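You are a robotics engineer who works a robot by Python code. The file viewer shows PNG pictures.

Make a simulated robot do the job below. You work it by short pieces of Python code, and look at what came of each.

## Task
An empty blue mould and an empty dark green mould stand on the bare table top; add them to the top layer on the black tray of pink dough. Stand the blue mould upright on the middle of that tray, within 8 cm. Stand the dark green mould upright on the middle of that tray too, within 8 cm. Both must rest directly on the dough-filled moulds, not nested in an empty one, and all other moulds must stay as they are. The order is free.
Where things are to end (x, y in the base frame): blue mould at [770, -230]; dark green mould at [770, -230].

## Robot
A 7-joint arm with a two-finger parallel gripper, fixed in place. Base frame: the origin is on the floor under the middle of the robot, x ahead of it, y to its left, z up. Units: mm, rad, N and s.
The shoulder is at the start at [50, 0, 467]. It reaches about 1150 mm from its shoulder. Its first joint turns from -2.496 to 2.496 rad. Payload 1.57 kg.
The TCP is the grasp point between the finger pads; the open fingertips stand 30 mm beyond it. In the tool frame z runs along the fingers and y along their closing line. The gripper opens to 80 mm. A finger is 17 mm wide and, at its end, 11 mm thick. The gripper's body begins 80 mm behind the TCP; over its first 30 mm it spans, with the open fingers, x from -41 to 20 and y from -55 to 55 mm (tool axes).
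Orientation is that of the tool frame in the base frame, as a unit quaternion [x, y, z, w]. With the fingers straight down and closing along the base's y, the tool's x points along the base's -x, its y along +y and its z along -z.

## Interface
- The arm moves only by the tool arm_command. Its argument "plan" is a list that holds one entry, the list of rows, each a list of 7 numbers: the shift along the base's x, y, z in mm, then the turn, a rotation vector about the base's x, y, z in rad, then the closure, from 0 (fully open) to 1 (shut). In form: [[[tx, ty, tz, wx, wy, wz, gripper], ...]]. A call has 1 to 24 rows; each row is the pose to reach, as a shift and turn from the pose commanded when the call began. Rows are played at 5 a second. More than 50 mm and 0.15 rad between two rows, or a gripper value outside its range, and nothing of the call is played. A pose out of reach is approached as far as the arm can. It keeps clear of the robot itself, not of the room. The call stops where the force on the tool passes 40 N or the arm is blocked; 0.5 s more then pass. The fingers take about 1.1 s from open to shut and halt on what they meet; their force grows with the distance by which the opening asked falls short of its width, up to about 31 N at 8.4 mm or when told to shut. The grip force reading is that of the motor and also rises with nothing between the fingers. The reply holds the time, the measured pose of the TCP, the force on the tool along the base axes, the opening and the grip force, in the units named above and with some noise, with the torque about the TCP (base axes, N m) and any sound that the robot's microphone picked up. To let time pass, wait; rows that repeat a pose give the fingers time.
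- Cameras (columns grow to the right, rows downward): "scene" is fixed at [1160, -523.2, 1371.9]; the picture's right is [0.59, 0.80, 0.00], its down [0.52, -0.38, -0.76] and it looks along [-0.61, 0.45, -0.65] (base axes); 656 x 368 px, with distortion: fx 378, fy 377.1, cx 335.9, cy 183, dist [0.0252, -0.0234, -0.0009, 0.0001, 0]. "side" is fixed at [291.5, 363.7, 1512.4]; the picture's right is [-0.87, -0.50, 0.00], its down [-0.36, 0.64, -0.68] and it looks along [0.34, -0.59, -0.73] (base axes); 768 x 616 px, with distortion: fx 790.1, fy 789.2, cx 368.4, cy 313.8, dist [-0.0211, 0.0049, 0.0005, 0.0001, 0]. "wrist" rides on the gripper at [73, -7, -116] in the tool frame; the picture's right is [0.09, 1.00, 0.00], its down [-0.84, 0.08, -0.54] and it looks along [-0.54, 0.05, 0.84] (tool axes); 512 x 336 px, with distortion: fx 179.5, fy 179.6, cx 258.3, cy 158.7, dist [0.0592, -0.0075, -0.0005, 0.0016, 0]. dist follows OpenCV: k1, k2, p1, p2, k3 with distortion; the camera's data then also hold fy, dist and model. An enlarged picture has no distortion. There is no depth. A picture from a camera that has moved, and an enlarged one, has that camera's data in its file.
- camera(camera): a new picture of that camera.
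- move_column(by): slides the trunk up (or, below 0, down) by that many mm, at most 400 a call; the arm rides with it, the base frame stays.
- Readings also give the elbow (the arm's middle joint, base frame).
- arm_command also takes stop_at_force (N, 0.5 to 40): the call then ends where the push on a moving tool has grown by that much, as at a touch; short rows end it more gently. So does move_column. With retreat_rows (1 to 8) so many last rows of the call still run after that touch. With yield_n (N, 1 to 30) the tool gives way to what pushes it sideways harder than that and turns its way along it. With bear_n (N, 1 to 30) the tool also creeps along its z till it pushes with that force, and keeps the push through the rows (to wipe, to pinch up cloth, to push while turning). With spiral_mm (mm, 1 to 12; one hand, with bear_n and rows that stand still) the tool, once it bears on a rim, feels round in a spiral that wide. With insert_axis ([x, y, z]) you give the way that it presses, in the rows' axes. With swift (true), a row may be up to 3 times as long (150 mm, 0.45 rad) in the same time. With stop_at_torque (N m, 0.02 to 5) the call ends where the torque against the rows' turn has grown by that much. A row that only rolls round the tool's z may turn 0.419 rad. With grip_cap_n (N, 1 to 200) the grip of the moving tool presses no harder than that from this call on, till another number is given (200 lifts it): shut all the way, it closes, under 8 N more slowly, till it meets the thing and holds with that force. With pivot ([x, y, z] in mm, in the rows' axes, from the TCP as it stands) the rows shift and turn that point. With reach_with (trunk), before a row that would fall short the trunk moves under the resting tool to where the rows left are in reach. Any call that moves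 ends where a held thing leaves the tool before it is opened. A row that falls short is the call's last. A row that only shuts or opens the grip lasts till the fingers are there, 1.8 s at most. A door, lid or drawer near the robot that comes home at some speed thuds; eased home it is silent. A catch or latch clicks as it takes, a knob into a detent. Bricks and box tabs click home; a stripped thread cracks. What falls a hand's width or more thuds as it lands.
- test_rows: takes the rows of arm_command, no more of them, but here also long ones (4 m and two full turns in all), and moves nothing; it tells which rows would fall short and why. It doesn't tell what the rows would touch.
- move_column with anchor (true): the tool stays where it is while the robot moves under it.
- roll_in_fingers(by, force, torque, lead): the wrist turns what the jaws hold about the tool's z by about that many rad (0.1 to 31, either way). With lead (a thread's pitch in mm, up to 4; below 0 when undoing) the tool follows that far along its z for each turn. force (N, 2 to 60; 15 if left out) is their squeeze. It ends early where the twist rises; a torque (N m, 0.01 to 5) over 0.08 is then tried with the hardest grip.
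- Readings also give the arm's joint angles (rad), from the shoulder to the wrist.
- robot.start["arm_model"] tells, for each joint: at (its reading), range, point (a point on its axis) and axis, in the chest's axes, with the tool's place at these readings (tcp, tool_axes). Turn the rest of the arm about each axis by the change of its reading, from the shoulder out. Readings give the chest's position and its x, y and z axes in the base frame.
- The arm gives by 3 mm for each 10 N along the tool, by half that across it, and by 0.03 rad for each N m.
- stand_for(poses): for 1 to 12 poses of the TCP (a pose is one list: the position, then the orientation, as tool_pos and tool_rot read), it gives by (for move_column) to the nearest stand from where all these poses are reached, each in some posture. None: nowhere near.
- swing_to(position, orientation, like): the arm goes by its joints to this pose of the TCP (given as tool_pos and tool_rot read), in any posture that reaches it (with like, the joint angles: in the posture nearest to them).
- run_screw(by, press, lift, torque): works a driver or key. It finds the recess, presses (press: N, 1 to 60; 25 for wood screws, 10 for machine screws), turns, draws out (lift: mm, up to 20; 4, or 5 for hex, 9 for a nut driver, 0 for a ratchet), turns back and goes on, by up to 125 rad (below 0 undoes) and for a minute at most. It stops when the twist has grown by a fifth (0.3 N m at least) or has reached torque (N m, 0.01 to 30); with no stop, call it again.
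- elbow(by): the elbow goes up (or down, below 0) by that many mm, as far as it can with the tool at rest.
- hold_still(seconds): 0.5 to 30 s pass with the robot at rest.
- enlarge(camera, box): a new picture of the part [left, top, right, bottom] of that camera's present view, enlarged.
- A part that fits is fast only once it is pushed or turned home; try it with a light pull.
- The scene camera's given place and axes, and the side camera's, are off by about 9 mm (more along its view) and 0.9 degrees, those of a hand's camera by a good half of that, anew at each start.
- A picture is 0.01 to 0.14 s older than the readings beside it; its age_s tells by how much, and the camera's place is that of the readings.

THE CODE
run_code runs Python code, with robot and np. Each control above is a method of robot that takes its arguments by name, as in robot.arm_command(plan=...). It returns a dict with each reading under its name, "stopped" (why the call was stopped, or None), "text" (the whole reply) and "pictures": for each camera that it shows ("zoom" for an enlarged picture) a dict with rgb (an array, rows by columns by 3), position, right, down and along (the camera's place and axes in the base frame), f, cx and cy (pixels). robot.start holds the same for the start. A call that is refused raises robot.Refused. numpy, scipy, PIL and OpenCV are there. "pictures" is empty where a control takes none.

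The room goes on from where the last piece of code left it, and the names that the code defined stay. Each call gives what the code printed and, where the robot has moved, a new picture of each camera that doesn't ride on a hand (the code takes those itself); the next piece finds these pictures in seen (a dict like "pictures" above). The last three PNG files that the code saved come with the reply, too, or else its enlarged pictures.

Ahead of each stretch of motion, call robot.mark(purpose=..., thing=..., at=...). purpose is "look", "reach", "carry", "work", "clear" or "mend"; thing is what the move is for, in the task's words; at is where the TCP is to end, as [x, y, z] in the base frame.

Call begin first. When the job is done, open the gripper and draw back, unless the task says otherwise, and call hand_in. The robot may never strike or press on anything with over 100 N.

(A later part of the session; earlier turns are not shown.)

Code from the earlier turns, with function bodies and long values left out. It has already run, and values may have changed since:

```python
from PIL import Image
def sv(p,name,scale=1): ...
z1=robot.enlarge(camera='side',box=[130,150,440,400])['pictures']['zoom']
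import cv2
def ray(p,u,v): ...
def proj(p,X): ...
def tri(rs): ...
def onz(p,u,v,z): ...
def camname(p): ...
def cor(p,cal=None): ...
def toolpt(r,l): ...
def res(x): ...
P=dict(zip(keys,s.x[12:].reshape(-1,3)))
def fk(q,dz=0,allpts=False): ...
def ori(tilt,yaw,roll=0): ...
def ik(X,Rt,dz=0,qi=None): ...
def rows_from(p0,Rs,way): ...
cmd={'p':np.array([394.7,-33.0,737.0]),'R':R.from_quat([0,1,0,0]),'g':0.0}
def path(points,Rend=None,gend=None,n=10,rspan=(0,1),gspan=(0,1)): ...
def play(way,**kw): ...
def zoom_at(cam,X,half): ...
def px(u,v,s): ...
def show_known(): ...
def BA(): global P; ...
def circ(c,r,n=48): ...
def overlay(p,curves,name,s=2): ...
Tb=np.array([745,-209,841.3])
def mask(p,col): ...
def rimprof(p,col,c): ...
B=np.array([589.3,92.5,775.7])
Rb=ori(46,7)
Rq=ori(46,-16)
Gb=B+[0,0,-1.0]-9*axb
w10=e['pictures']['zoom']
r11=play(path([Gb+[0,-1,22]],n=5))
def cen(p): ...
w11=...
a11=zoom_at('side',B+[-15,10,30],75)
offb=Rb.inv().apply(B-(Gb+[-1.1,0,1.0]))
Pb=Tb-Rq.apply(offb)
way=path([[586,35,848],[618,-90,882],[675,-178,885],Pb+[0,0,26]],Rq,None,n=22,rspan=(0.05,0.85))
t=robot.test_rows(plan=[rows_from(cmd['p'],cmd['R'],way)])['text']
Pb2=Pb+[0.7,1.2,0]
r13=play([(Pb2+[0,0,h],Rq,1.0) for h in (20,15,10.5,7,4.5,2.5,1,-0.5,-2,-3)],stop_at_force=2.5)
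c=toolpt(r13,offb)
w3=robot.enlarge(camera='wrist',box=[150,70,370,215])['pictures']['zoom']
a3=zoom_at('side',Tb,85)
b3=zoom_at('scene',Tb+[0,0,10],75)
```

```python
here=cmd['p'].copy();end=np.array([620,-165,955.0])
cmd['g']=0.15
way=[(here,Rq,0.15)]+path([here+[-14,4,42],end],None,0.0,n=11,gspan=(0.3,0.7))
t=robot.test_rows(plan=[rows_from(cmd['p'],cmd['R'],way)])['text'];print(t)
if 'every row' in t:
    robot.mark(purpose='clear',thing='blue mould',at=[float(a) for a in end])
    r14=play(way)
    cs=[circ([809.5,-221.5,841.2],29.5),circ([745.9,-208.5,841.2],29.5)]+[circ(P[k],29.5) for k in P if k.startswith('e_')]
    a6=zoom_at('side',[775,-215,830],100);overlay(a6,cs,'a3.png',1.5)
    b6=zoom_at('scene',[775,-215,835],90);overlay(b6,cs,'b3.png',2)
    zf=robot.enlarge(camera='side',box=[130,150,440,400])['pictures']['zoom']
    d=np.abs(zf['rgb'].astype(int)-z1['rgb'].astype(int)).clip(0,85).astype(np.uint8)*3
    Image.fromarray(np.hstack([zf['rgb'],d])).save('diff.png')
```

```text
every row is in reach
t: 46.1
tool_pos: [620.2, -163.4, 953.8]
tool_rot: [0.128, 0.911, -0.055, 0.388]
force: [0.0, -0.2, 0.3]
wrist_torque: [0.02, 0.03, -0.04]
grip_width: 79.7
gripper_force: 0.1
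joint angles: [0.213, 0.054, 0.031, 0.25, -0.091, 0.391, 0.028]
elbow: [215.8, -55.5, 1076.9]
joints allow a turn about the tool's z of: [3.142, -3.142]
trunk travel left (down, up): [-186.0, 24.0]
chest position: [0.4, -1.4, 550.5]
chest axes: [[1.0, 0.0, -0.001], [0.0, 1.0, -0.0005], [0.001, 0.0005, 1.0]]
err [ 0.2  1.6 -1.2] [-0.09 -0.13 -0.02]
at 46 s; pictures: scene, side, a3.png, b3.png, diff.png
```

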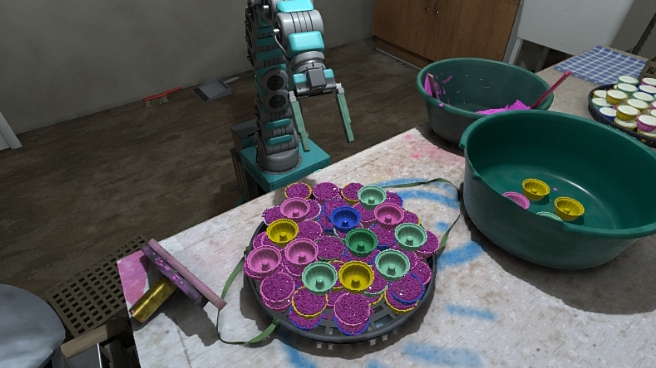

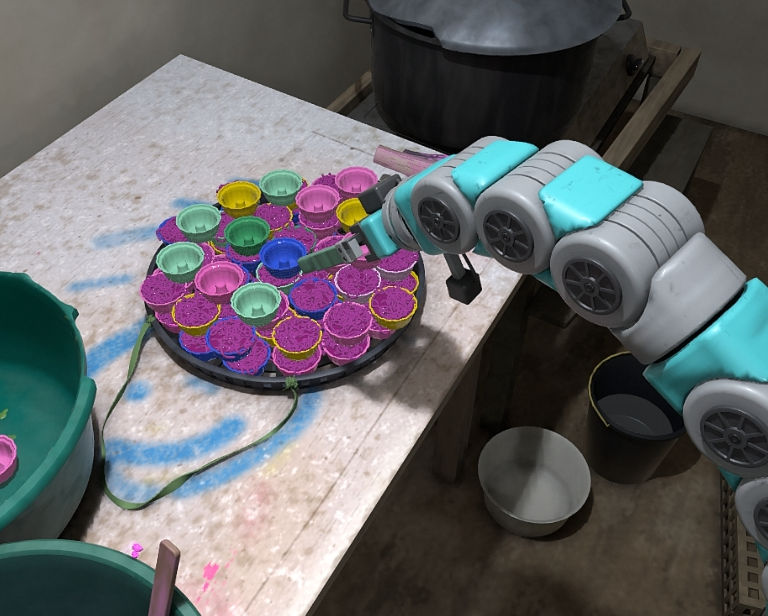

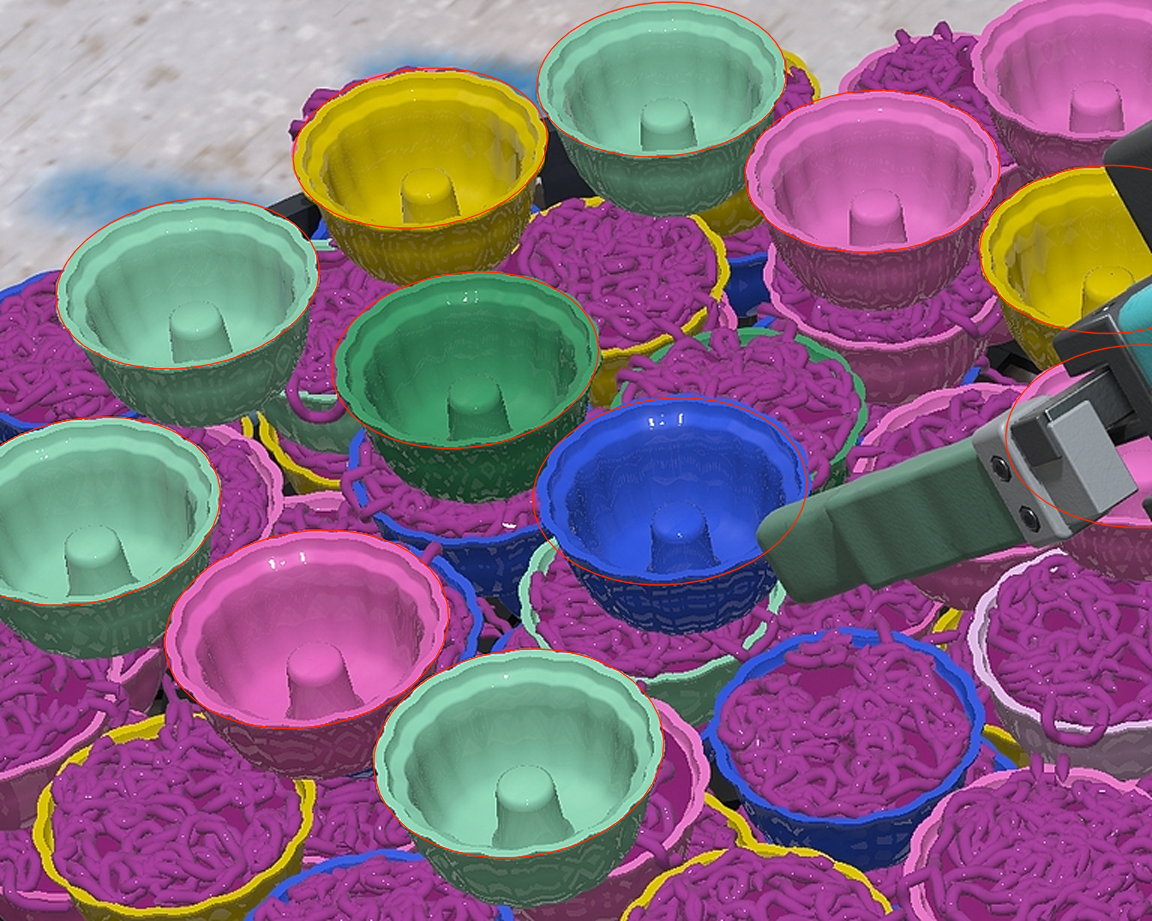

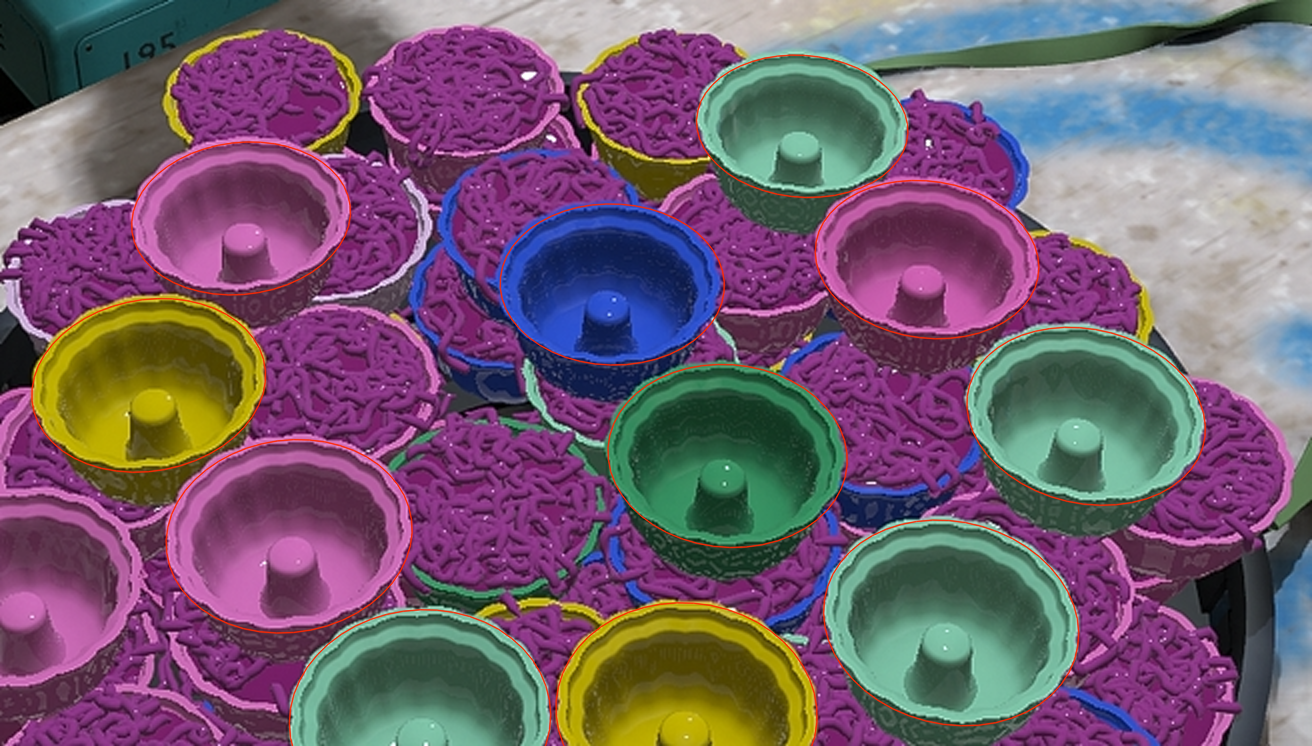

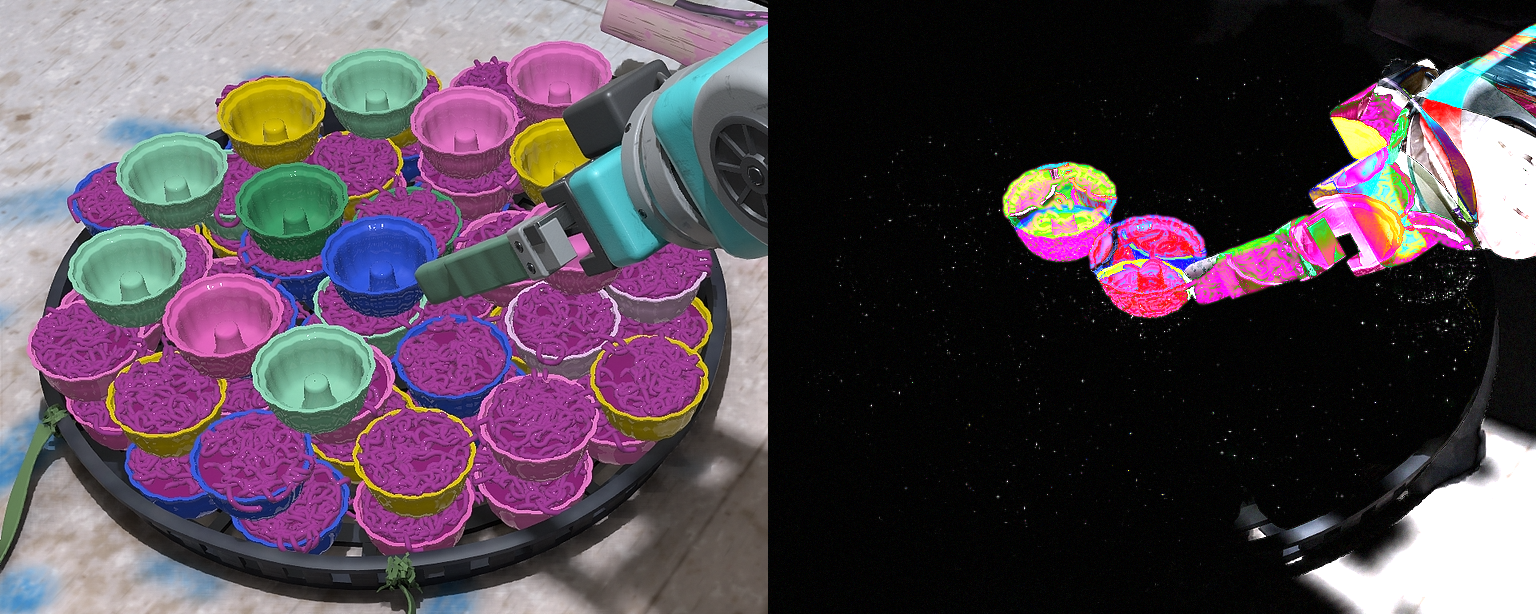

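Request:
hand_in()

```text
Handed in.
```

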